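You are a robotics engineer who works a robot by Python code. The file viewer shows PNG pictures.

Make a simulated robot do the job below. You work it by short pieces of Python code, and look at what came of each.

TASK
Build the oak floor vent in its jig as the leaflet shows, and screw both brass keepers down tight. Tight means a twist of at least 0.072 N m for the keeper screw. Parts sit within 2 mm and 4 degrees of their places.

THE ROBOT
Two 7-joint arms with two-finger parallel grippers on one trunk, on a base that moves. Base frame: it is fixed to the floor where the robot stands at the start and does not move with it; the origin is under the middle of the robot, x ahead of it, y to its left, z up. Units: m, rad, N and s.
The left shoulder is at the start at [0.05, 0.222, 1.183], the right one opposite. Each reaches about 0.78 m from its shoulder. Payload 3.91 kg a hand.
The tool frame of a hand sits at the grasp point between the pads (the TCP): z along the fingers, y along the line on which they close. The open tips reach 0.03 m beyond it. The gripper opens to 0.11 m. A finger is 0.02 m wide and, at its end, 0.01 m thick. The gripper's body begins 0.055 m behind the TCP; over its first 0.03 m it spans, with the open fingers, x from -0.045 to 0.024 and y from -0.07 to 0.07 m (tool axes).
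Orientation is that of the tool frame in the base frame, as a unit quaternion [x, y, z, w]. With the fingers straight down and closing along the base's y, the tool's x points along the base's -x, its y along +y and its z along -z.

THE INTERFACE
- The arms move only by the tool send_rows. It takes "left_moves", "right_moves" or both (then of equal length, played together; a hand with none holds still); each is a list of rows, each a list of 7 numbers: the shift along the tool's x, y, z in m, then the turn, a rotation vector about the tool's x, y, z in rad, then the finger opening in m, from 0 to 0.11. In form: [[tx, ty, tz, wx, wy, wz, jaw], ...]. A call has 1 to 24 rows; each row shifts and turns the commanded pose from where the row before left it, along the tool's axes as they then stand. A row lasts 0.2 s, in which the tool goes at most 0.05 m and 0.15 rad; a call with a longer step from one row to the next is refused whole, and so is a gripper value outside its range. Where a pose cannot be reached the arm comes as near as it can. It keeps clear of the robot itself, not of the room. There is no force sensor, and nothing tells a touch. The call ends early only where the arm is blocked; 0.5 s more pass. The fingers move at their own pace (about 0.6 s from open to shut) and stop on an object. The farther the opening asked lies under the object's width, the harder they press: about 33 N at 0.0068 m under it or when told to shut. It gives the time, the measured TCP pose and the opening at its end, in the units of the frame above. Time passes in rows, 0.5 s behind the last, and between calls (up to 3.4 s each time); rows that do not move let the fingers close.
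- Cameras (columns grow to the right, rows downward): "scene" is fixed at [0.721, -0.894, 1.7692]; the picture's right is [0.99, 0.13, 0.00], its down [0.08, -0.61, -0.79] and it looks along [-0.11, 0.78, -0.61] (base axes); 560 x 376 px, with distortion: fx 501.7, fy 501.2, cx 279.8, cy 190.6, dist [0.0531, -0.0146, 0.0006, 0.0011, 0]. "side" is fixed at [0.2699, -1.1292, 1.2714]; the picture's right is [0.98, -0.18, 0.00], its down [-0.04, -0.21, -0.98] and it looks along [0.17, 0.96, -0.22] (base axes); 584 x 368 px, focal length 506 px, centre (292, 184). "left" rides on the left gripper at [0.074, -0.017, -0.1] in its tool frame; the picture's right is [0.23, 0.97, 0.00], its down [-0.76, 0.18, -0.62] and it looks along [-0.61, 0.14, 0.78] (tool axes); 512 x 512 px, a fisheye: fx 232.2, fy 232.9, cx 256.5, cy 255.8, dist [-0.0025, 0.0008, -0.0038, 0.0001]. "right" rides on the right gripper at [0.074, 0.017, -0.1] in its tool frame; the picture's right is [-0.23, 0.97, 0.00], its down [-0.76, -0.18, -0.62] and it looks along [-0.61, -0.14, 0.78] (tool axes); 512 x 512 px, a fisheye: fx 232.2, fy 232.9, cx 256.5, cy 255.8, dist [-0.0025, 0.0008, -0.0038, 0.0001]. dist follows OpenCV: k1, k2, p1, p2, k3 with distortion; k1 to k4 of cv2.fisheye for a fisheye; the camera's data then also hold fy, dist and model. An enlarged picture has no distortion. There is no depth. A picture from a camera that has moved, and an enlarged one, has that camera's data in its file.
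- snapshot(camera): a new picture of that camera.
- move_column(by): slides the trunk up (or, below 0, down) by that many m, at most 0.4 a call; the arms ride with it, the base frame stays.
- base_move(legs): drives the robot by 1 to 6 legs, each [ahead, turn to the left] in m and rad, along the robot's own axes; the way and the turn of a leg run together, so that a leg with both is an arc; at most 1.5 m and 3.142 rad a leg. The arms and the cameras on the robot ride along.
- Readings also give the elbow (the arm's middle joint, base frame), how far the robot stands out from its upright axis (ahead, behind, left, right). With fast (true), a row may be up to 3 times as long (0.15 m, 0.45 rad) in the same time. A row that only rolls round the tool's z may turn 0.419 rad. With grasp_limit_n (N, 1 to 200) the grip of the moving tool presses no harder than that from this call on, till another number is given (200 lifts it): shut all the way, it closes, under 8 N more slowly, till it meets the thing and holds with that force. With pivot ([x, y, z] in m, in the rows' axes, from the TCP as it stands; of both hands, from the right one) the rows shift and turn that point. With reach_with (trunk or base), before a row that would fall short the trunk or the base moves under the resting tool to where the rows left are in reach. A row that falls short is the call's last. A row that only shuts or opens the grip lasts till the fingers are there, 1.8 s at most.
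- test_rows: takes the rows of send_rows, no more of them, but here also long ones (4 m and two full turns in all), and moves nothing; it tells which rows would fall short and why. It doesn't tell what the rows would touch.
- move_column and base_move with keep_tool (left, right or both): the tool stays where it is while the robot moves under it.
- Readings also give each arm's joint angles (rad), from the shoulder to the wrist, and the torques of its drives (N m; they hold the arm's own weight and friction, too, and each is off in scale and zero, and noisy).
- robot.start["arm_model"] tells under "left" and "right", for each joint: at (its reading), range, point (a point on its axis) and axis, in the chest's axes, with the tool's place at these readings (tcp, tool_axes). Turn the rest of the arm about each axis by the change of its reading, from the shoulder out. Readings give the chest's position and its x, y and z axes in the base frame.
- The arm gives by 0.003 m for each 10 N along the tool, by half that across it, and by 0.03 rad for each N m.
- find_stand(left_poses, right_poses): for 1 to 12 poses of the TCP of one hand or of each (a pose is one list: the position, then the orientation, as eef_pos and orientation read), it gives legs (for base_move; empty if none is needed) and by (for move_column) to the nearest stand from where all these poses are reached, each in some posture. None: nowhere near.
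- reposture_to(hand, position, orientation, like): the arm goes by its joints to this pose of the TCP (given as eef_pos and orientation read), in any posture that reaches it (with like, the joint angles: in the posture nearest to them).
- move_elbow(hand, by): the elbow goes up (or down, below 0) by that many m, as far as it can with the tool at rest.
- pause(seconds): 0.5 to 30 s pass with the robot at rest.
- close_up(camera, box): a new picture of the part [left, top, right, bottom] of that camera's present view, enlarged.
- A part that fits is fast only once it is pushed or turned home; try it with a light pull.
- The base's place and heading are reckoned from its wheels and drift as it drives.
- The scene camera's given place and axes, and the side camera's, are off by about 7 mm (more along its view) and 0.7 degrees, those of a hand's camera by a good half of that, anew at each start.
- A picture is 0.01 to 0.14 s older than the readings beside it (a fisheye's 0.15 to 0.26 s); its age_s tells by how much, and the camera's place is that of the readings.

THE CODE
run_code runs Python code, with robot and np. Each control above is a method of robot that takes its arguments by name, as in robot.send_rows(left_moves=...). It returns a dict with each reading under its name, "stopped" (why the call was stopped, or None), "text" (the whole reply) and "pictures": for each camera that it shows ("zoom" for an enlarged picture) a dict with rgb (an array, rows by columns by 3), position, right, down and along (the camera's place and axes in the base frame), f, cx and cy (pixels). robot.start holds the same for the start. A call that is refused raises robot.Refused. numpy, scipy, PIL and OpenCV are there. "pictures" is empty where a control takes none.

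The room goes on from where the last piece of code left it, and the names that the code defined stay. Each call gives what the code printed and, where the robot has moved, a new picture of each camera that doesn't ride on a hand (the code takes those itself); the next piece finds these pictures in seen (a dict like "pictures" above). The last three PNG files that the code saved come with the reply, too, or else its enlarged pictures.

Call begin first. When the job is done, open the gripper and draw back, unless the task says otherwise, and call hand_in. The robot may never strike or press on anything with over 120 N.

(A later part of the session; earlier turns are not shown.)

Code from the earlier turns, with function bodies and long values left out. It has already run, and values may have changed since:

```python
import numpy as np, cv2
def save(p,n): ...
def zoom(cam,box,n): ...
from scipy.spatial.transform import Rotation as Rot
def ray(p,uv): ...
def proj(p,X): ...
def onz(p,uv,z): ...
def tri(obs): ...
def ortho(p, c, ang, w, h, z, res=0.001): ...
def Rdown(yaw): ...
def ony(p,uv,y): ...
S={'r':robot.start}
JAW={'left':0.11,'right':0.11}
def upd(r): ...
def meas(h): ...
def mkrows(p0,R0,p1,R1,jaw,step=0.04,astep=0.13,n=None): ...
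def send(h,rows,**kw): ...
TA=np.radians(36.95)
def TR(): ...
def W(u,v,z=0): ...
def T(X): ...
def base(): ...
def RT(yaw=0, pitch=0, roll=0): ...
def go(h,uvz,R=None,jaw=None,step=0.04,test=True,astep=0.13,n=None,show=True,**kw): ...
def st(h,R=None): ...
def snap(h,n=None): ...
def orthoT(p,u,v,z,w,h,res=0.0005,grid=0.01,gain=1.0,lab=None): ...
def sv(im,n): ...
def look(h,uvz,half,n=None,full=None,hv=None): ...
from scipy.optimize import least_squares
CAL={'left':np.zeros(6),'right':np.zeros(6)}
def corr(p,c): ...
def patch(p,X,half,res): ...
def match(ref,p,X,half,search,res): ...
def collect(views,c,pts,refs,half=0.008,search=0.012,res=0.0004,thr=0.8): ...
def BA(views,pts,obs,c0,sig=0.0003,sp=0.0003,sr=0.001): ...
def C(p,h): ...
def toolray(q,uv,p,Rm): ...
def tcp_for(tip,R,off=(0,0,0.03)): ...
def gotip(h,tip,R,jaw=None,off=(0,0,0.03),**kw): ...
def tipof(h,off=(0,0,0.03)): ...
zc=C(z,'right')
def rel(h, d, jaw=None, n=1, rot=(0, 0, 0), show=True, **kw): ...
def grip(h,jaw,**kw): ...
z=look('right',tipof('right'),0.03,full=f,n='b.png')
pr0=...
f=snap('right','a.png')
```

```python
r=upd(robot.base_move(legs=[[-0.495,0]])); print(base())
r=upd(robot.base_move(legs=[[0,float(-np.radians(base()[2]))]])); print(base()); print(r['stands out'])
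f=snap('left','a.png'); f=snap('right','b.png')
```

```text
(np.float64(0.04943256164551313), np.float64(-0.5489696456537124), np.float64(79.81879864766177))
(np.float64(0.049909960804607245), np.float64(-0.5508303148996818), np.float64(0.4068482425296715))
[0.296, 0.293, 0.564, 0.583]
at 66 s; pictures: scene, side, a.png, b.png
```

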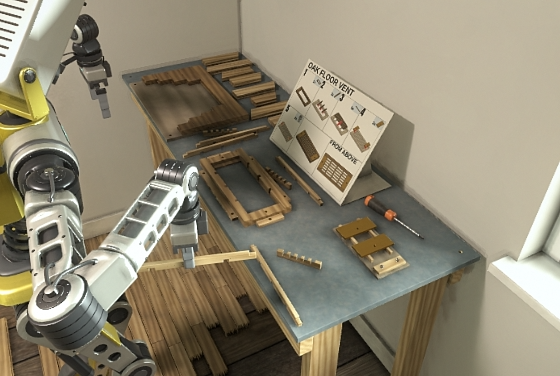

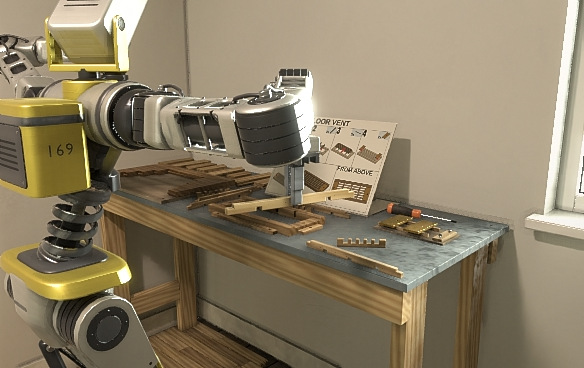

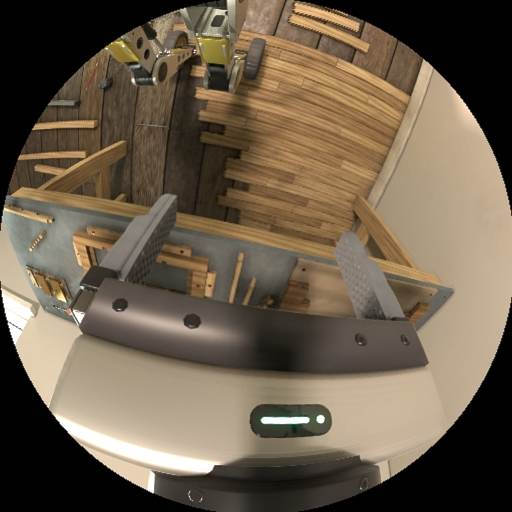

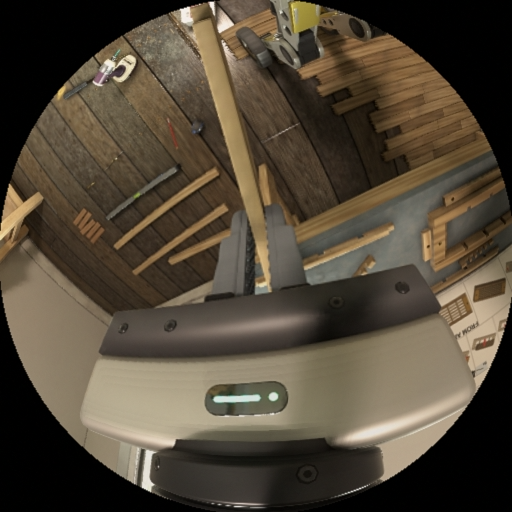

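```python
fl=snap('left')
for uv in [(250,238),(100,211),(400,273)]: print(T(onz(fl,uv,0.84)))
for uv in [(218,90),(160,80)]: print('knee',T(onz(fl,uv,0.40)),T(onz(fl,uv,0.5)))
r=upd(robot.base_move(legs=[[0.19,0]])); print(base()); print(r['text'])
f=snap('left','a.png'); f=snap('right','b.png')
```

```text
[-0.2415 -0.1317  0.84  ]
[ 0.0885 -0.1314  0.84  ]
[-0.6397 -0.123   0.84  ]
knee [-0.0621 -0.3932  0.4   ] [-0.0782 -0.3923  0.5   ]
knee [ 0.1478 -0.4102  0.4   ] [ 0.1061 -0.4072  0.5   ]
(np.float64(0.05259427365221603), np.float64(-0.3617738829420883), np.float64(0.2349609039904244))
clock: 67.7
left_eef_pos: [0.2246, 0.384, 1.1188]
left_orientation: [-0.32, 0.948, 0.0, 0.0]
left_grip_width: 0.11
left_joint angles: [-0.026, 1.955, 0.525, 2.473, 2.189, -1.552, 1.005]
left_joint torques: [4.45, 6.16, 3.13, -2.99, 0.0, 0.04, 0.0]
left_elbow: [-0.0502, 0.4688, 1.3057]
right_eef_pos: [0.5998, -0.0977, 1.0485]
right_orientation: [-0.15, 0.989, 0.001, -0.001]
right_grip_width: 0.0095
right_joint angles: [1.475, 1.745, -1.234, 2.428, -1.374, 1.716, -2.096]
right_joint torques: [2.78, 0.19, 4.49, -1.28, 0.09, 0.14, -0.05]
right_elbow: [0.5165, -0.3726, 1.191]
trunk travel left (down, up): [-0.424, 0.058]
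robot x, y, heading: [0.1935, 0.0305, 0.649]
stands out: [0.296, 0.293, 0.564, 0.583]
chest position: [0.1907, 0.0314, 1.1817]
chest axes: [[0.7979, 0.6028, -0.0004], [-0.6028, 0.7979, 0.0], [0.0003, 0.0002, 1.0]]
at 68 s; pictures: scene, side, a.png, b.png
```

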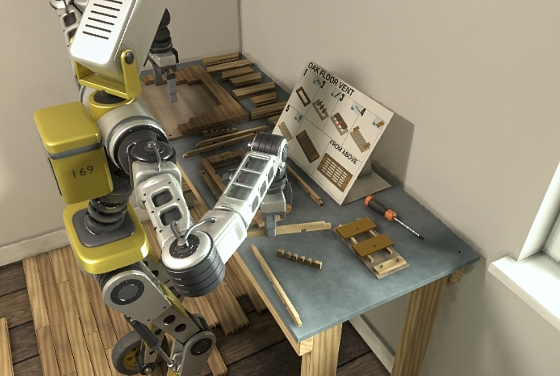

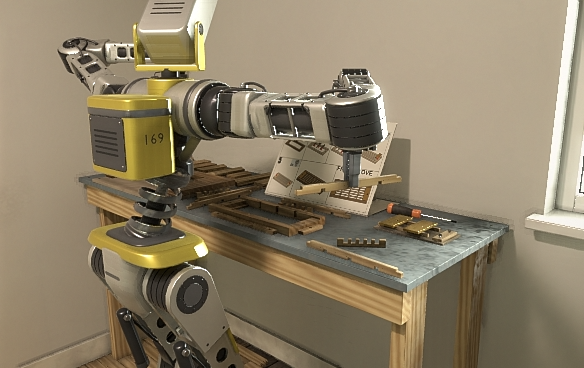

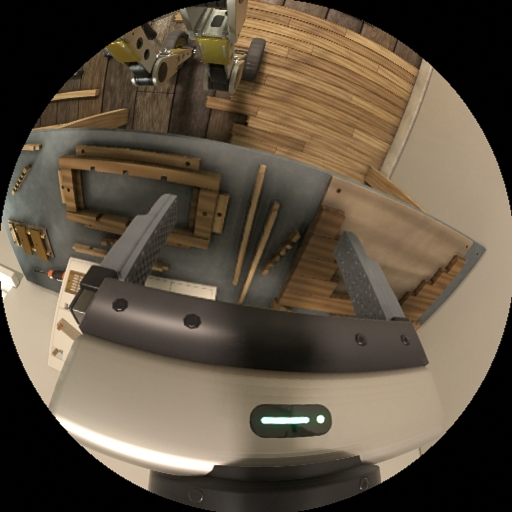

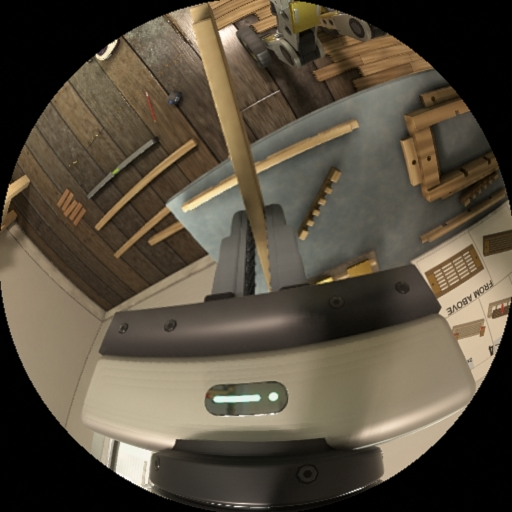

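```python
go('left',(-0.08,0.03,1.02),RT(0,-15))
robot.pause(seconds=0.5)
L0=snap('left','a.png')
sv(orthoT(L0,-0.05,0.04,0.86,0.7,0.36,res=0.0006,gain=1.4),'b.png')
z=look('left',(-0.12,0.0,0.86),0.08,full=L0,n='c.png')
```

```text
left T [-0.0809  0.0281  1.0198] rot err(deg,T) [-0.25 -0.11  0.2 ] grip 0.11 elbow [-0.319 -0.108  1.332] q [-0.894, 2.562, 0.901, 2.171, 1.639, -1.026, 1.452]
at 70 s; pictures: scene, side, a.png, b.png, c.png
```

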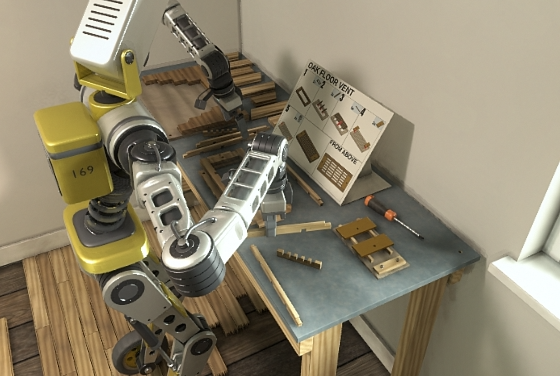

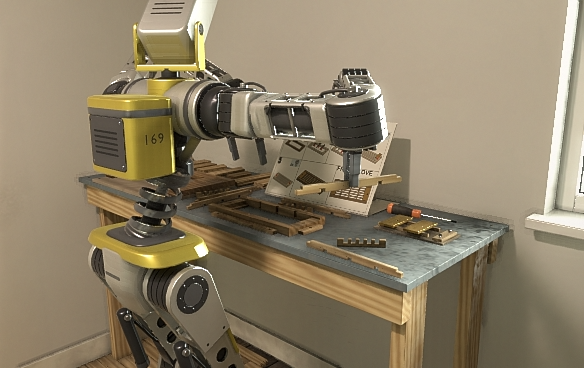

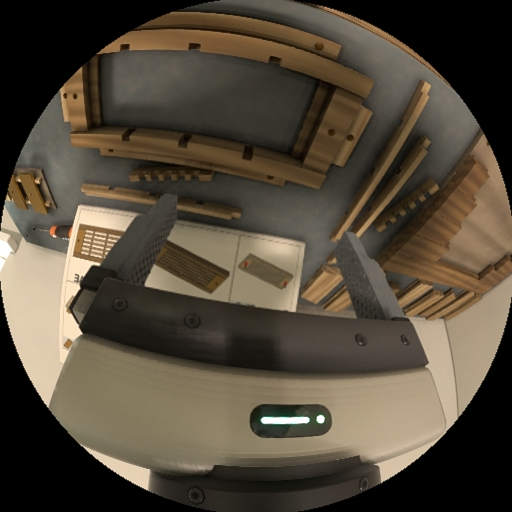

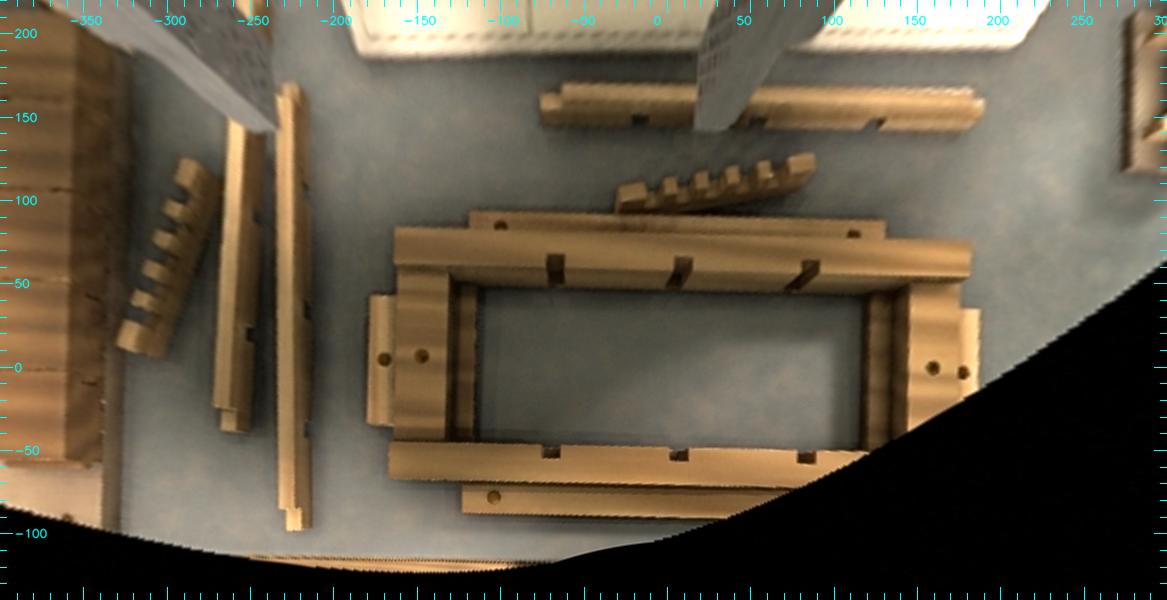

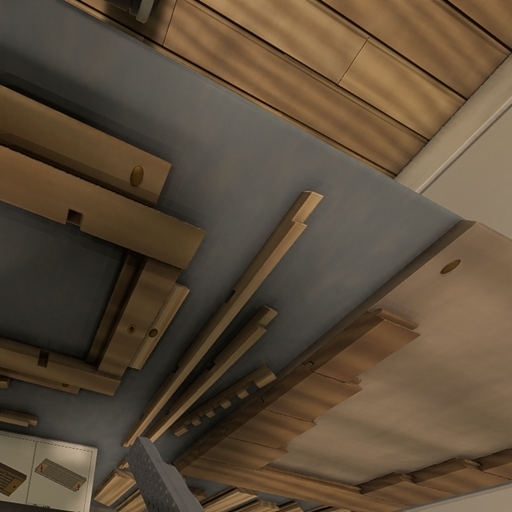

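```python
r=upd(robot.move_elbow(hand='left',by=-0.11)); st('left')
VL=[L0]
poses=[((-0.10,0.05,1.0),RT(0,15)),((-0.10,0.03,0.97),RT(-45,10)),((-0.06,0.0,0.97),RT(-90,10)),((0.0,0.0,0.97),RT(-90,25,10)),((-0.12,0.0,0.96),RT(-120,0)),((-0.14,-0.04,0.96),RT(-30,-20,0)),((-0.15,0.0,0.96),RT(30,10,0)),((-0.17,0.0,0.96),RT(70,15,0)),((-0.10,0.02,0.96),RT(0,10,20)),((-0.10,0.02,0.96),RT(0,10,-20)),((0.0,0.04,0.98),RT(0,15,0)),((-0.12,0.02,0.94),RT(0,0,0))]
for uvz,R in poses:
    try: go('left',uvz,R)
    except RuntimeError: continue
    robot.pause(seconds=0.5)
    VL.append(snap('left'))
ims=[orthoT(p,-0.05,0.0,0.865,0.4,0.24,res=0.00133,gain=1.5) for p in VL[1:]]
while len(ims)<12: ims.append(ims[0]*0)
sv(np.vstack([np.hstack(ims[i:i+4]) for i in(0,4,8)]),'a.png')
```

```text
left T [-0.0798  0.0299  1.0213]  grip 0.11 elbow [-0.351 -0.094  1.28 ] q [-1.122, 2.45, 1.154, 2.173, 1.522, -1.243, 1.457]
NOT MOVED: left hand would fall short: row 5 (row 5: joint 1, 2 at its end (1 is at the shoulder); short by 0.004 m and 0.052 rad; another posture of the arm reaches the last pose; with reach_with the robot looks for a place from which the rows are in reach)
NOT MOVED: left hand would fall short: row 7 (row 7: joint 1, 2 at its end (1 is at the shoulder); short by 0.008 m and 0.122 rad; another posture of the arm reaches the last pose; with reach_with the robot looks for a place from which the rows are in reach)
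NOT MOVED: left hand would fall short: row 8, 9, 10, 11, 12, 13 (row 8: joint 1, 2 at its end (1 is at the shoulder); short by 0.003 m and 0.052 rad; another posture of the arm reaches the last pose; with reach_with the robot looks for a place from which the rows are in reach)
NOT MOVED: left hand would fall short: row 4, 5, 6, 7, 8, 9, 10, 11, 12, 13 (row 4: joint 1, 2 at its end (1 is at the shoulder); short by 0.007 m and 0.105 rad; another posture of the arm reaches the last pose; with reach_with the robot looks for a place from which the rows are in reach)
left T [-0.1207 -0.0024  0.96  ] rot err(deg,T) [ 0.04  0.36 -0.3 ] grip 0.11 elbow [-0.356 -0.101  1.28 ] q [-1.084, 2.428, 0.878, 2.131, 1.709, -1.089, -0.845]
left T [-0.1405 -0.0384  0.9593] rot err(deg,T) [-0.01 -0.36  0.1 ] grip 0.11 elbow [-0.416 -0.168  1.278] q [-0.897, 2.155, 0.606, 2.499, 1.152, -0.852, 1.033]
left T [-0.1487 -0.0001  0.96  ] rot err(deg,T) [-0.26  0.26  0.08] grip 0.11 elbow [-0.369 -0.114  1.288] q [-1.023, 2.374, 0.752, 2.021, 1.976, -1.061, 1.461]
left T [-0.171  -0.0005  0.9581] rot err(deg,T) [ 0.22 -0.17  0.32] grip 0.11 elbow [-0.408 -0.156  1.28 ] q [-0.941, 2.204, 0.637, 2.065, 1.998, -0.93, 1.99]
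left T [-0.0974  0.0199  0.9615] rot err(deg,T) [ 0.02  0.38 -0.33] grip 0.11 elbow [-0.366 -0.104  1.272] q [-1.112, 2.389, 0.826, 1.923, 2.182, -0.918, 0.791]
NOT MOVED: left hand would fall short: row 4, 5, 6 (row 4: joint 1, 2 at its end (1 is at the shoulder); short by 0.001 m and 0.087 rad; another posture of the arm reaches the last pose; with reach_with the robot looks for a place from which the rows are in reach)
NOT MOVED: left hand would fall short: row 2, 3 (row 2: joint 1, 2 at its end (1 is at the shoulder); short by 0.029 m and 0.105 rad; another posture of the arm reaches the last pose; with reach_with the robot looks for a place from which the rows are in reach)
left T [-0.123   0.0192  0.9397] rot err(deg,T) [ 0.04 -0.25 -0.12] grip 0.11 elbow [-0.327 -0.089  1.301] q [-1.021, 2.557, 0.696, 2.04, 1.796, -0.902, 1.169]
at 88 s; pictures: scene, side, a.png
```

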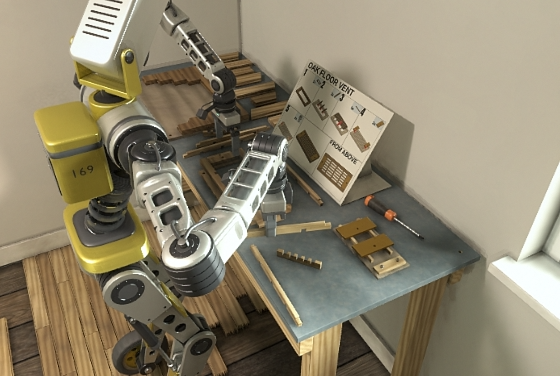

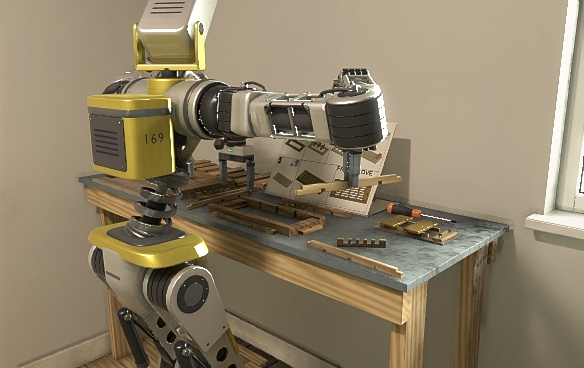

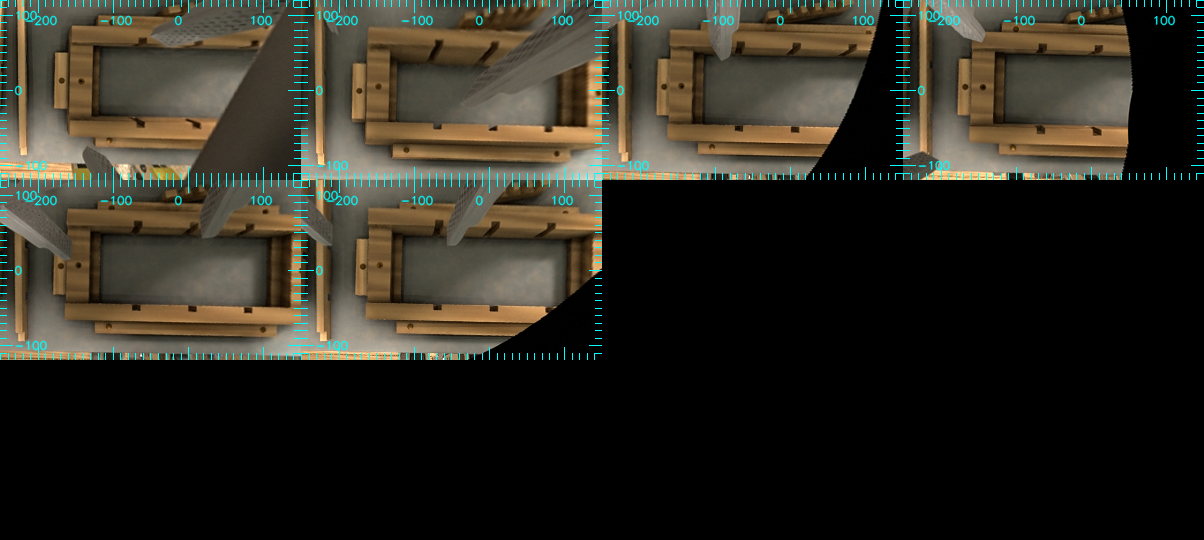

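```python
AM=robot.start['arm_model']
def fk(h,q,full=False):
    m=AM[h]; R=Rot.identity(); t=np.zeros(3); P=[];A=[]
    for i in range(7):
        p=R.apply(m['point'][i])+t; a=R.apply(m['axis'][i]); a/=np.linalg.norm(a); P.append(p);A.append(a)
        Ri=Rot.from_rotvec(a*(q[i]-m['at'][i])); t=Ri.apply(t-p)+p; R=Ri*R
    tcp=R.apply(m['tcp'])+t; Rt=R*Rot.from_matrix(np.array(m['tool_axes']).T)
    r=S['r']; Rc=Rot.from_matrix(np.array(r['chest axes']).T); pc=np.array(r['chest position'])
    if full: return Rc.apply(tcp)+pc,Rc*Rt,Rc.apply(P)+pc,Rc.apply(A)
    return Rc.apply(tcp)+pc,Rc*Rt
for h in('left','right'):
    p,R=fk(h,S['r'][h+'_joint angles']); pm,Rm=meas(h); print(p-pm,(R.inv()*Rm).as_rotvec())
def ik(h,p,R,q0,w=0.003):
    lo,hi=np.array(AM[h]['range']).T
    def f(q):
        a,b=fk(h,q); return np.concatenate([(a-p)*3,(b.inv()*R).as_rotvec(),w*(q-q0)])
    s=least_squares(f,np.clip(q0,lo+0.01,hi-0.01),bounds=(lo,hi))
    return s.x,np.linalg.norm(s.fun[:6])
for q0 in ([1.5,1.0,1.4,1.9,1.4,1.6,1.5],[1.5,1.0,1.4,1.9,1.4,-1.6,1.5],[1.5,1.0,1.4,1.9,-1.4,1.6,-1.5],[1.5,1.0,-1.4,1.9,1.4,-1.6,0],[1.5,1.0,-1.4,1.9,-1.4,1.6,0]):
    q,e=ik('left',W(-0.3,-0.05,1.08),RT(0),np.array(q0)); print(q,round(e,4),T(fk('left',q,True)[2][3]))
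```

```text
[ 0.0014 -0.0012  0.0002] [-0.0004  0.002  -0.0004]
[ 0.     -0.0008 -0.0009] [-0.0009  0.0014  0.0001]
[ 1.4295 -0.4014  1.1045  2.125   1.4599  2.0071  1.4224] 0.0972 [-0.0728 -0.034   1.1526]
[ 0.7431  1.3618 -0.3271  2.1832  1.6928 -2.0071  0.7466] 0.0001 [-0.462  -0.2544  1.1461]
[-0.1676  1.7495  0.4031  2.1833 -1.2921  1.656  -2.4684] 0.0 [-0.4636 -0.2861  1.2401]
[ 1.6201  1.4905 -1.292   2.183   1.7673 -1.8352  0.7172] 0.0 [-0.4673 -0.2717  1.191 ]
[ 1.5997  1.4901 -1.2706  2.1831 -1.375   1.837  -2.424 ] 0.0 [-0.4672 -0.2715  1.1905]
at 88 s; pictures: none, as the robot has not moved
```

```python
go('left',(-0.30,-0.05,1.10),RT(0))
r=upd(robot.reposture_to(hand='left',position=[float(x) for x in W(-0.30,-0.04,1.08)],orientation=[float(x) for x in RT(0).as_quat()],like=[1.62,1.49,-1.29,2.18,1.77,-1.835,0.717]))
print(r['text']); st('left')
```

```text
left T [-0.298  -0.0482  1.099 ] rot err(deg,T) [ 0.07 -0.51 -0.23] grip 0.11 elbow [-0.461 -0.283  1.249] q [-0.185, 1.773, 0.478, 2.157, 1.904, -1.688, 0.668]
clock: 93.5
left_eef_pos: [0.2387, 0.506, 1.0801]
left_orientation: [-0.318, 0.948, -0.001, 0.002]
left_grip_width: 0.11
left_joint angles: [1.021, 1.438, -0.73, 2.169, 1.681, -1.852, 0.719]
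left_joint torques: [5.92, 4.21, 5.1, -0.3, -0.07, 0.07, 0.01]
left_elbow: [-0.0367, 0.5059, 1.1868]
right_eef_pos: [0.6, -0.0976, 1.0487]
right_orientation: [-0.15, 0.989, 0.001, -0.001]
right_grip_width: 0.0095
right_joint angles: [1.794, 1.751, -1.613, 2.442, -1.459, 1.714, -2.096]
right_joint torques: [1.99, -1.97, 4.43, -0.79, -0.02, -0.04, -0.08]
right_elbow: [0.52, -0.3717, 1.1955]
trunk travel left (down, up): [-0.424, 0.058]
robot x, y, heading: [0.194, 0.0308, 0.649]
stands out: [0.371, 0.293, 0.581, 0.581]
chest position: [0.1908, 0.0318, 1.2026]
chest axes: [[0.7979, 0.6028, 0.0003], [-0.6028, 0.7979, 0.0001], [-0.0002, -0.0002, 1.0]]
left T [-0.3002 -0.0398  1.0801]  grip 0.11 elbow [-0.466 -0.26   1.187] q [1.021, 1.438, -0.73, 2.169, 1.681, -1.852, 0.719]
at 94 s; pictures: scene, side
```

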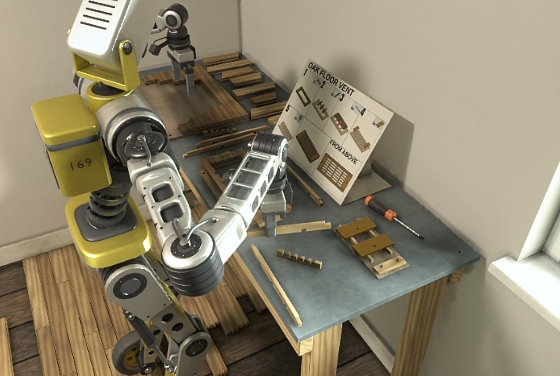

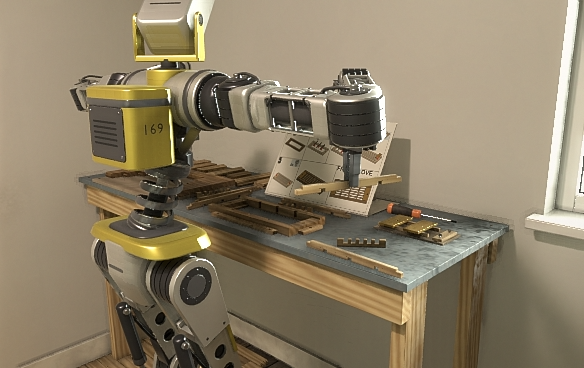

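```python
poses=[((-0.10,0.05,1.0),RT(0,15)),((-0.10,0.03,0.97),RT(-45,10)),((-0.06,0.0,0.97),RT(-90,10)),((0.0,0.0,0.97),RT(-90,15,10)),((-0.10,0.02,0.96),RT(0,10,-20)),((0.0,0.04,0.98),RT(0,15,0)),((0.02,0.0,0.97),RT(60,0,0)),((-0.05,0.0,0.96),RT(100,0,0)),((-0.10,-0.02,0.96),RT(150,0,0)),((-0.08,-0.04,0.97),RT(90,-20,0))]
for uvz,R in poses:
    try: go('left',uvz,R)
    except RuntimeError: continue
    robot.pause(seconds=0.5)
    VL.append(snap('left'))
ims=[orthoT(p,-0.0,0.0,0.865,0.4,0.24,res=0.00133,gain=1.5) for p in VL[7:]]
while len(ims)<12: ims.append(ims[0]*0)
sv(np.vstack([np.hstack(ims[i:i+4]) for i in(0,4,8)]),'a.png')
```

```text
left T [-0.0987  0.0492  0.9981] rot err(deg,T) [-0.23  0.48 -0.07] grip 0.11 elbow [-0.334 -0.064  1.166] q [1.424, 0.634, -1.419, 1.684, 1.688, -1.789, 1.068]
left T [-0.1016  0.0293  0.9702] rot err(deg,T) [ 0.09 -0.41 -0.1 ] grip 0.11 elbow [-0.343 -0.069  1.155] q [1.403, 0.66, -1.489, 1.869, 1.513, -1.744, 0.419]
left T [-0.0591 -0.0004  0.9703] rot err(deg,T) [-0.05  0.11 -0.02] grip 0.11 elbow [-0.308 -0.051  1.152] q [1.435, 0.543, -1.525, 2.012, 1.435, -1.773, -0.11]
left T [0.0001 0.0013 0.9697] rot err(deg,T) [0.01 0.14 0.25] grip 0.11 elbow [-0.231 -0.019  1.18 ] q [1.539, 0.265, -1.662, 1.707, 1.672, -1.758, -0.094]
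left T [-0.1005  0.0206  0.9604] rot err(deg,T) [ 0.18 -0.3   0.02] grip 0.11 elbow [-0.302 -0.045  1.187] q [1.595, 0.518, -1.751, 1.817, 1.614, -1.78, 1.267]
left T [0.0006 0.0399 0.9796] rot err(deg,T) [-0.15 -0.06 -0.25] grip 0.11 elbow [-0.263 -0.03   1.169] q [1.522, 0.37, -1.578, 1.59, 1.773, -1.639, 1.222]
left T [0.0215 0.0005 0.971 ] rot err(deg,T) [-0.05  0.22  0.34] grip 0.11 elbow [-0.263 -0.031  1.184] q [1.595, 0.377, -1.67, 1.918, 1.562, -1.482, 2.59]
left T [-0.052  -0.0004  0.9592] rot err(deg,T) [-0.   -0.    0.09] grip 0.11 elbow [-0.238 -0.079  1.356] q [2.257, 0.258, -2.48, 2.054, 2.037, -0.742, 3.012]
NOT MOVED: left hand would fall short: row 2, 3, 4, 5, 6, 7 (row 2: joint 3, 7 at its end (1 is at the shoulder); short by 0.007 m and 0.105 rad; another posture of the arm reaches the last pose; with reach_with the robot looks for a place from which the rows are in reach)
left T [-0.0788 -0.0404  0.9702] rot err(deg,T) [-0.03 -0.27 -0.54] grip 0.11 elbow [-0.181 -0.087  1.376] q [2.342, 0.07, -2.468, 2.138, 2.047, -0.949, 3.009]
at 115 s; pictures: scene, side, a.png
```

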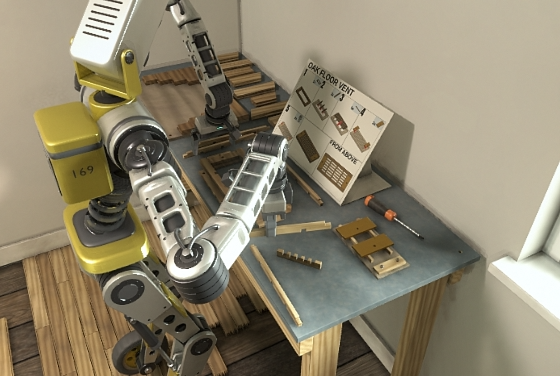

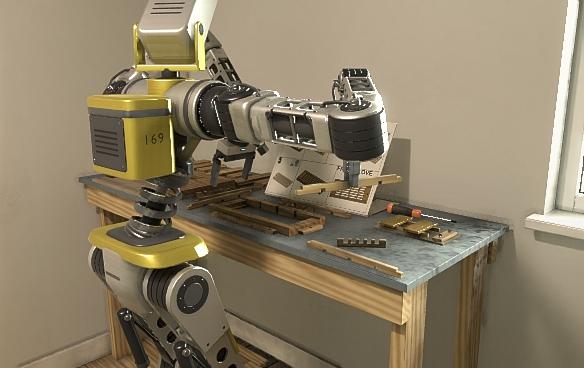

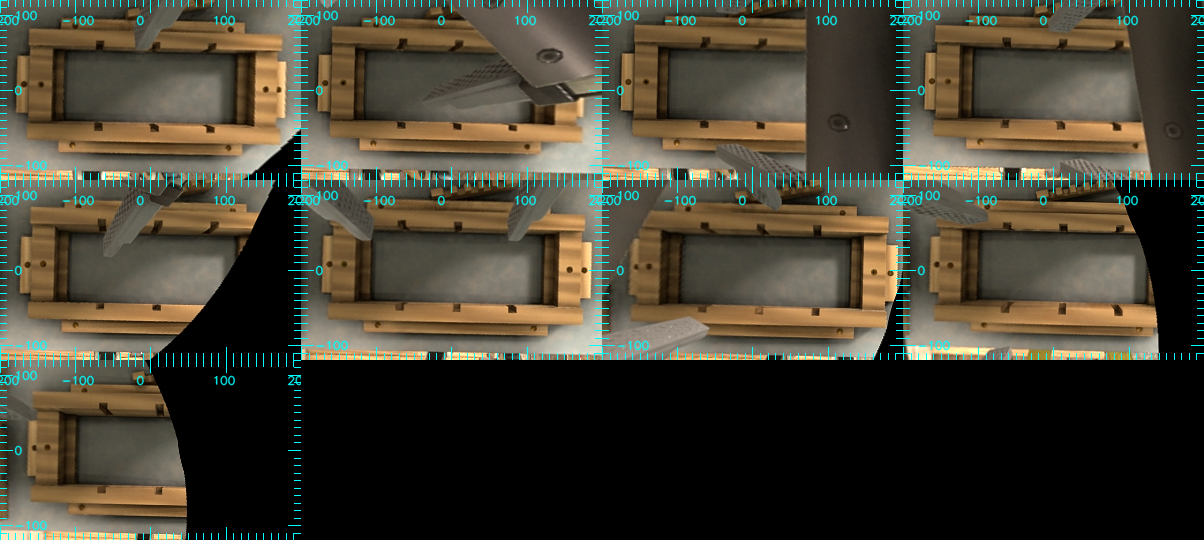

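```python
go('left',(-0.10,0.03,1.0),RT(0,10))
r=upd(robot.move_elbow(hand='left',by=float(1.18-S['r']['left_elbow'][2]))); st('left')
def collect2(views,cs,pts,refs,refuv,half=0.006,search=0.006,res=0.0003,thr=0.8):
    obs=[]
    for j,X in enumerate(pts):
        pr_=corr(views[refs[j]],cs[refs[j]]); Xr=onz(pr_,refuv[j],X[2]); ref=patch(pr_,Xr,half,res)
        for i,p in enumerate(views):
            q=corr(p,cs[i]); Y,s=match(ref,q,X,half,search,res)
            if Y is not None and s>thr: obs.append((i,j,proj(q,Y)[0],s))
    return obs
sv(np.vstack([orthoT(VL[12],0.0,0.0,0.862,0.42,0.22,res=0.0004,gain=1.5),orthoT(VL[9],0.0,0.0,0.862,0.42,0.22,res=0.0004,gain=1.5)]),'a.png')
```

```text
left T [-0.0998  0.0295  0.9993] rot err(deg,T) [-0.02  0.09  0.17] grip 0.11 elbow [-0.335 -0.079  1.276] q [1.974, 0.635, -2.068, 1.855, 1.983, -1.335, 1.056]
left T [-0.1007  0.0311  0.9998]  grip 0.11 elbow [-0.354 -0.075  1.182] q [1.583, 0.714, -1.567, 1.857, 1.74, -1.653, 1.154]
at 119 s; pictures: scene, side, a.png
```

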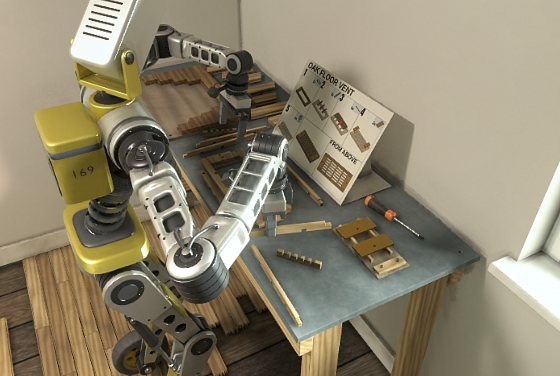

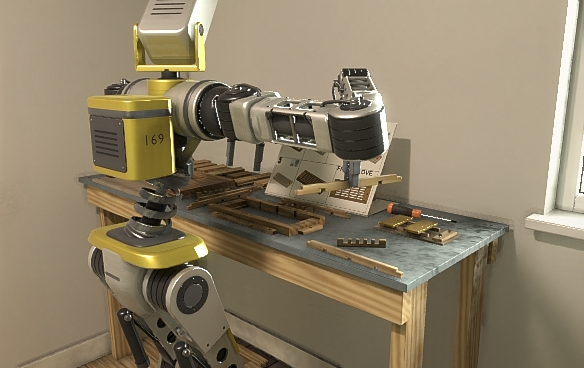

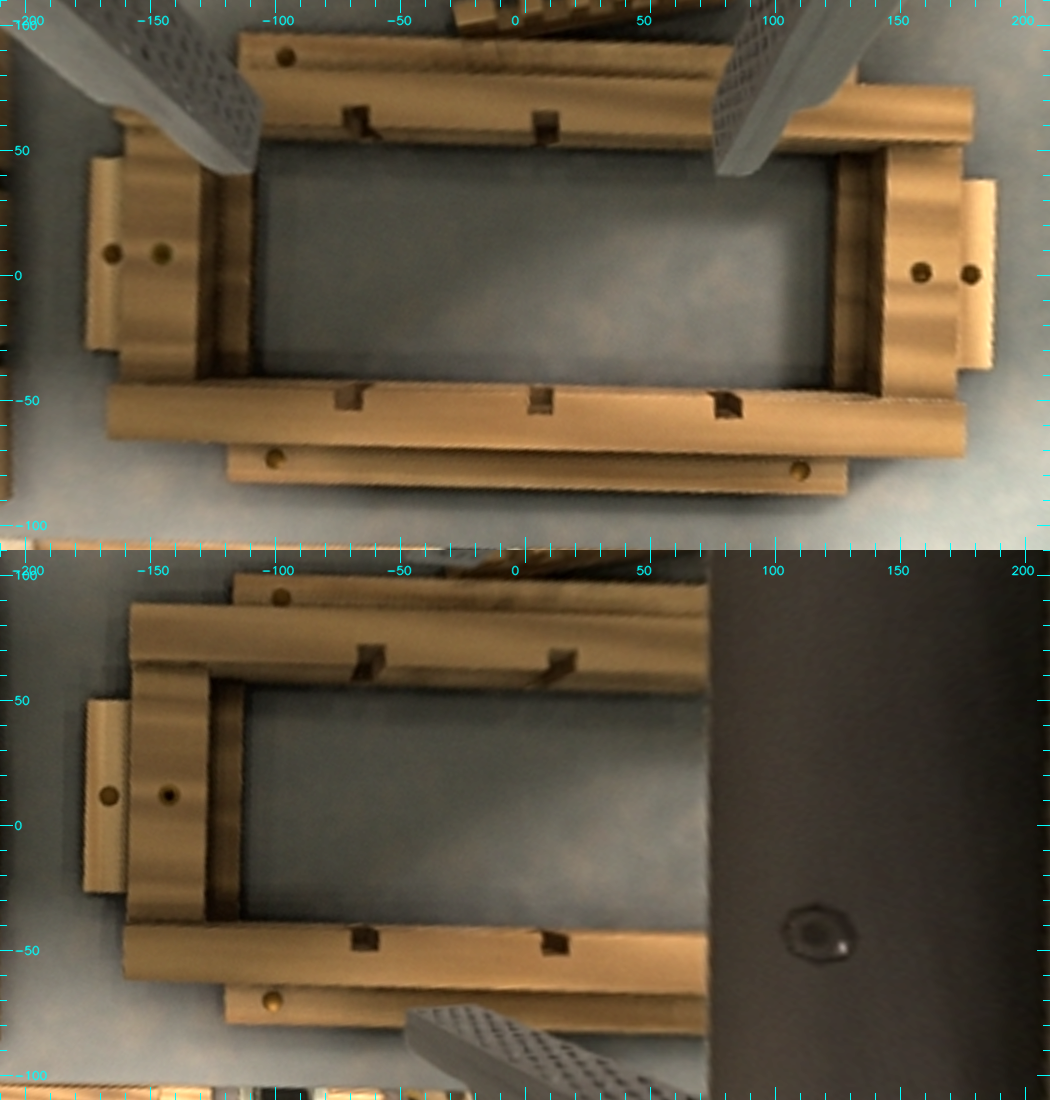

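```python
def px2T(x,y,u,v,w,h,res): return (u+(x-w/res/2)*res, v-(y-h/res/2)*res)
marks=[((112,254),0.85),((162,254),0.86),((921,272),0.86),((971,274),0.85),((286,57),0.85),((275,459),0.85),((799,471),0.85),((107,438),0.862),((965,457),0.862),((973,88),0.862),((228,481),0.85),((847,494),0.85),((240,33),0.85),((91,157),0.85),((86,349),0.85),((996,181),0.85),((992,368),0.85),((348,405),.862),((540,410),.862),((728,412),.862)]
refuv=[proj(VL[12],W(*px2T(x,y,0,0,0.42,0.22,0.0004),0.862))[0] for (x,y),z in marks]
ptsL=[onz(VL[12],uv,z) for uv,(_,z) in zip(refuv,marks)]
c=np.zeros(6); D=np.zeros((len(VL),6))
for it in range(4):
    obs=collect2(VL,c+D,ptsL,[12]*len(ptsL),refuv,search=0.008 if it==0 else 0.003,thr=0.75 if it==0 else 0.85)
    c,ptsL,D=BA(VL,ptsL,obs,c,sp=0.0006,sig=0.0002)
for j,X in enumerate(ptsL): print(j,T(X),sum(o[1]==j for o in obs))
print(D)
```

```text
nobs 218 rms mm 0.8465317999236559 med 0.1307791331259047 
 cal [-0.0022 -0.0032  0.0025 -0.0036 -0.0054 -0.0021] 
 sd [0.0003 0.0006 0.001  0.0009 0.0015 0.0019]
nobs 200 rms mm 0.3903972669234937 med 0.09491437456560735 
 cal [-0.0021 -0.0026  0.0015 -0.0028 -0.0064 -0.0017] 
 sd [0.0003 0.0006 0.0009 0.0009 0.0015 0.0018]
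nobs 199 rms mm 0.33964868873226406 med 0.09313806314981103 
 cal [-0.0021 -0.0026  0.0015 -0.0028 -0.0064 -0.0017] 
 sd [0.0003 0.0006 0.0009 0.0009 0.0015 0.0018]
nobs 199 rms mm 0.3389769421393796 med 0.09459087120896956 
 cal [-0.0021 -0.0026  0.0015 -0.0028 -0.0064 -0.0017] 
 sd [0.0003 0.0006 0.0009 0.0009 0.0015 0.0018]
0 [-0.1689  0.009   0.85  ] 16
1 [-0.1427  0.0084  0.8576] 16
2 [0.1639 0.0009 0.8573] 6
3 [0.1893 0.0002 0.8503] 4
4 [-0.0969  0.0913  0.85  ] 13
5 [-0.1014 -0.0764  0.8495] 12
6 [ 0.1177 -0.0828  0.8485] 7
7 [-0.1606 -0.0642  0.8628] 9
8 [ 0.1833 -0.0749  0.8548] 1
9 [0.1819 0.0738 0.8623] 2
10 [-0.1208 -0.086   0.8495] 12
11 [ 0.1362 -0.0906  0.8511] 7
12 [-0.1161  0.1012  0.8497] 14
13 [-0.1778  0.0493  0.8494] 15
14 [-0.1796 -0.0308  0.8494] 16
15 [0.2003 0.0392 0.8497] 6
16 [ 0.1989 -0.0392  0.849 ] 5
17 [-0.0659 -0.0513  0.8634] 16
18 [ 0.0093 -0.0537  0.8624] 13
19 [ 0.084  -0.055   0.8627] 9
[[-0.0006  0.      0.0009 -0.0008  0.0009  0.0001]
 [-0.0003  0.0004 -0.0004  0.0001 -0.0008  0.0014]
 [-0.0001 -0.      0.      0.0002 -0.0007 -0.0009]
 [ 0.0002  0.0001 -0.0005  0.0001 -0.0003  0.0003]
 [-0.0009 -0.     -0.0006  0.0004  0.     -0.002 ]
 [ 0.0002  0.      0.0008  0.0004 -0.0004  0.0017]
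 [-0.0005 -0.0004 -0.0001  0.0001  0.     -0.0003]
 [-0.0008  0.0004 -0.0003 -0.0004 -0.0009  0.0015]
 [ 0.0005 -0.     -0.0002 -0.0002 -0.0009  0.0008]
 [-0.0002 -0.0005  0.0006  0.0003 -0.0003  0.0004]
 [ 0.0005  0.0001  0.0003  0.0002  0.0009 -0.0017]
 [ 0.0005 -0.0007 -0.0003  0.0002  0.0001  0.0003]
 [ 0.0002  0.0002 -0.0004 -0.0003  0.      0.0001]
 [ 0.0009  0.0003  0.0004  0.0001  0.0006 -0.004 ]
 [ 0.0001  0.0003  0.0005 -0.0007  0.0029 -0.0009]
 [-0.     -0.0005 -0.0002  0.      0.0005  0.0001]]
at 119 s; pictures: none, as the robot has not moved
```

```python
CAL['left']=c.copy()
TO=W(0.0106,0.0047,0); TA=TA-np.radians(1.40)
for j in (1,2,17,18,19,7): print(j,T(ptsL[j]))
def campose(h,cam_uvz,R):
    off=np.array([0.074,-0.017 if h=='left' else 0.017,-0.1])
    return np.array(cam_uvz)-TR().inv().apply(R.apply(off))
R=RT(0,15); go('left',campose('left',(-0.075,-0.0,1.01),R),R)
robot.pause(seconds=0.5)
f=snap('left'); 
za=C(look('left',(-0.075,-0.054,0.86),0.016,full=f),'left'); zb=C(look('left',(-0.075,0.054,0.86),0.02,full=f),'left'); zc=C(look('left',(-0.135,0.0,0.855),0.035,full=f),'left')
print(za['f'],zb['f'],zc['f'])
sv(np.hstack([za['rgb'],zb['rgb'],zc['rgb']]),'a.png')
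sv(np.hstack([orthoT(za,-0.075,-0.054,0.863,0.04,0.04,res=0.0001,grid=0.001,gain=1.5),orthoT(zb,-0.075,0.054,0.863,0.04,0.04,res=0.0001,grid=0.001,gain=1.5)]),'b.png')
```

```text
1 [-0.1533 -0.      0.8576]
2 [ 0.1533 -0.      0.8573]
17 [-0.0751 -0.0579  0.8634]
18 [ 0.0002 -0.0584  0.8624]
19 [ 0.0749 -0.0579  0.8627]
7 [-0.1695 -0.073   0.8628]
left T [-0.0912  0.0456  0.8949] rot err(deg,T) [-0.08 -0.02 -0.21] grip 0.11 elbow [-0.324 -0.068  1.127] q [1.381, 0.56, -1.646, 1.595, 1.628, -1.538, 1.002]
1149.8 1708.6 751.6
at 122 s; pictures: scene, side, a.png, b.png
```

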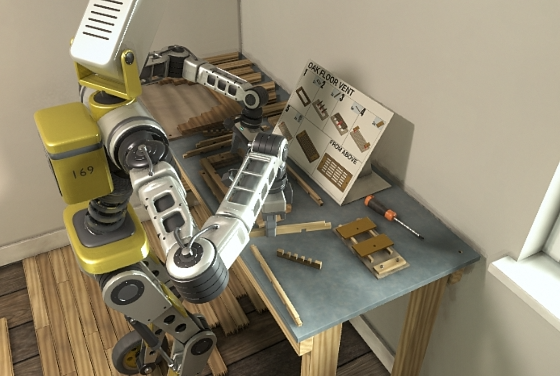

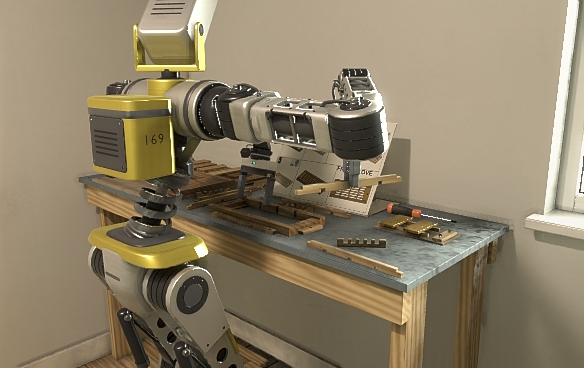

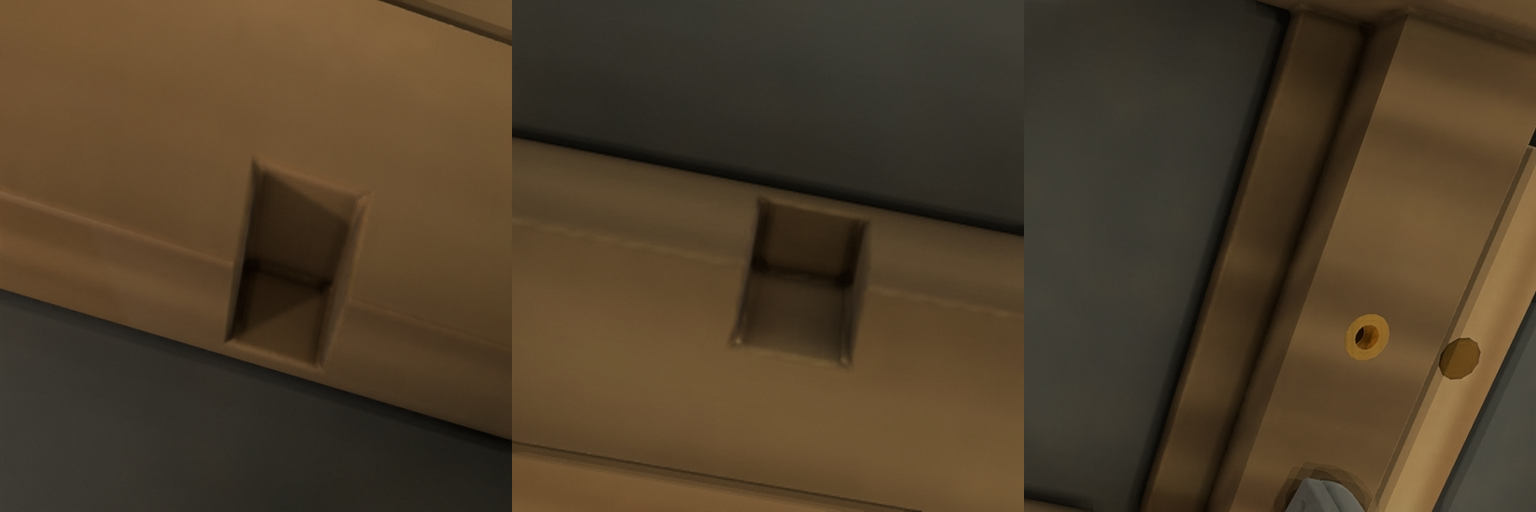

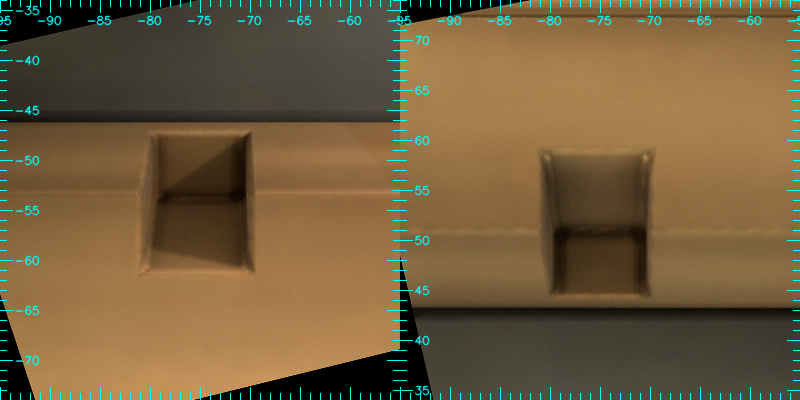

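```python
_go=go
def go(h,uvz,R=None,jaw=None,zmin=0.885,**kw):
    R_=R if R is not None else meas(h)[1]; j=JAW[h] if jaw is None else jaw
    low=min((np.array(uvz)+TR().inv().apply(R_.apply([a*0.01,b*(j/2+0.008),0.03])))[2] for a in(-1,1) for b in(-1,1))
    if low<zmin: raise RuntimeError('too low %.4f'%low)
    return _go(h,uvz,R,jaw,**kw)
rel('left',(0,0,0.05),n=2)
R=RT(-15,10); go('left',campose('left',(-0.31,0.05,1.045),R),R)
robot.pause(seconds=0.5)
f=snap('left','a.png'); 
za=C(look('left',(-0.315,0.055,0.85),0.03,hv=0.065,full=f),'left'); print(za['f'],T(za['position']))
sv(np.hstack([orthoT(za,-0.31,0.055,0.86,0.1,0.15,res=0.0002,grid=0.002,gain=1.5),orthoT(C(f,'left'),-0.28,0.04,0.856,0.2,0.3,res=0.0004,gain=1.5)]),'b.png')
```

```text
left tip [-0.0921  0.0393  0.9143] grip 0.11 tq [13.19, -0.25, 5.37, 0.73, 0.33, -0.19, 0.02]
left T [-0.3125  0.1061  0.9348] rot err(deg,T) [ 0.16 -0.12  0.16] grip 0.11 elbow [-0.404 -0.13   1.166] q [1.497, 0.908, -1.658, 1.358, 1.587, -1.59, 0.164]
576.7 [-0.3079  0.0452  1.0436]
at 125 s; pictures: scene, side, a.png, b.png
```

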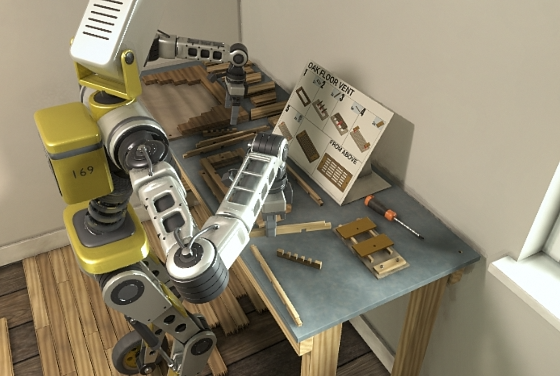

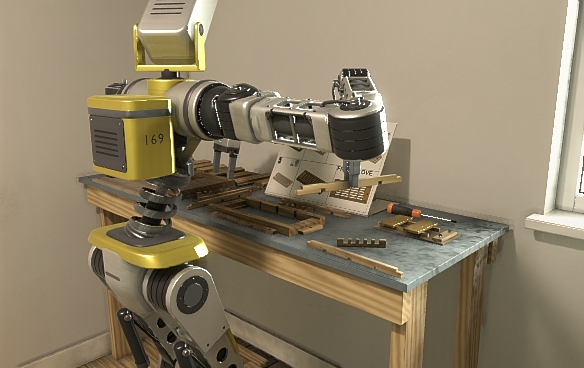

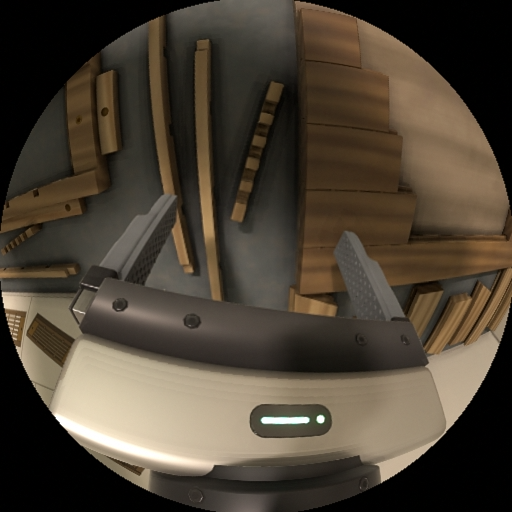

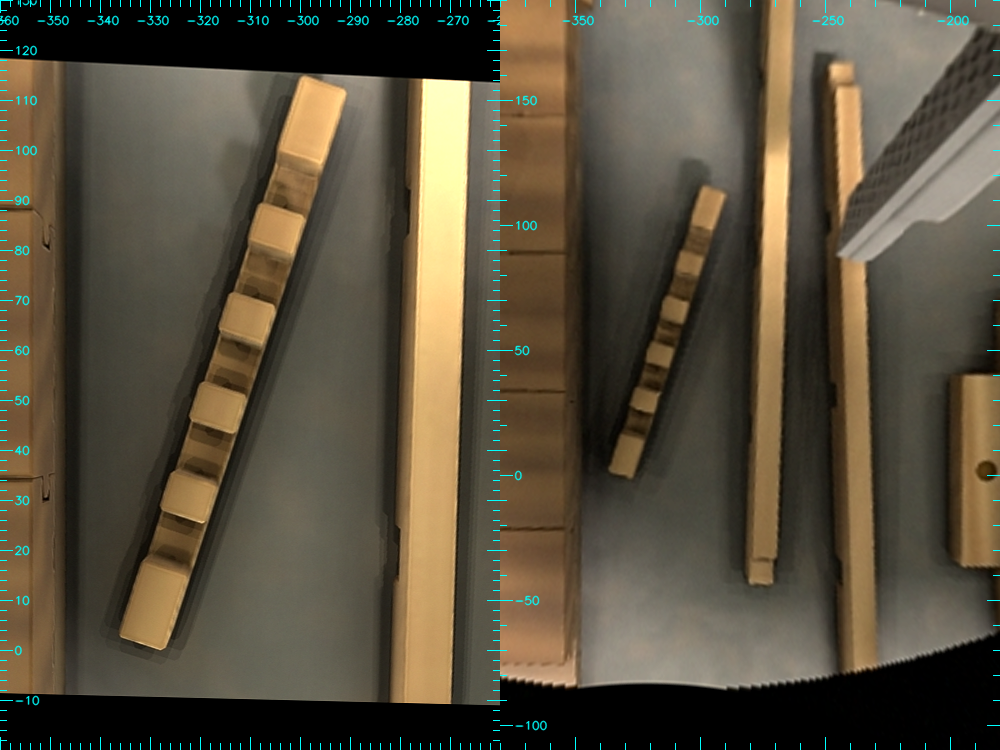

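```python
ZA=za; FA=C(f,'left')
R=RT(-90,-15); go('left',(-0.30,0.03,0.94),R)
robot.pause(seconds=0.5)
f=snap('left','a.png'); FB=C(f,'left')
ZB=C(look('left',(-0.30,0.04,0.85),0.045,hv=0.075,full=f,n='b.png'),'left'); print(ZB['f'],T(ZB['position']))
def height(p1,p2,uvz,half=0.006,res=0.0002):
    X=W(*uvz); ref=patch(p1,X,half,res); Y,s=match(ref,p2,X,half,0.008,res)
    if Y is None: return None
    P,e=tri([(p1,proj(p1,X)[0]),(p2,proj(p2,Y)[0])]); return T(P),e,round(s,2)
sv(np.hstack([orthoT(ZA,-0.31,0.055,0.858,0.1,0.15,res=0.0002,grid=0.002,gain=1.5),orthoT(ZB,-0.31,0.055,0.858,0.1,0.15,res=0.0002,grid=0.002,gain=1.5)]),'c.png')
```

```text
left T [-0.2994  0.0294  0.9405] rot err(deg,T) [-0.01  0.25 -0.18] grip 0.11 elbow [-0.462 -0.232  1.161] q [1.365, 1.304, -1.515, 1.798, 1.723, -1.332, -1.147]
465.0 [-0.3962  0.0094  1.0159]
at 128 s; pictures: scene, side, a.png, b.png, c.png
```

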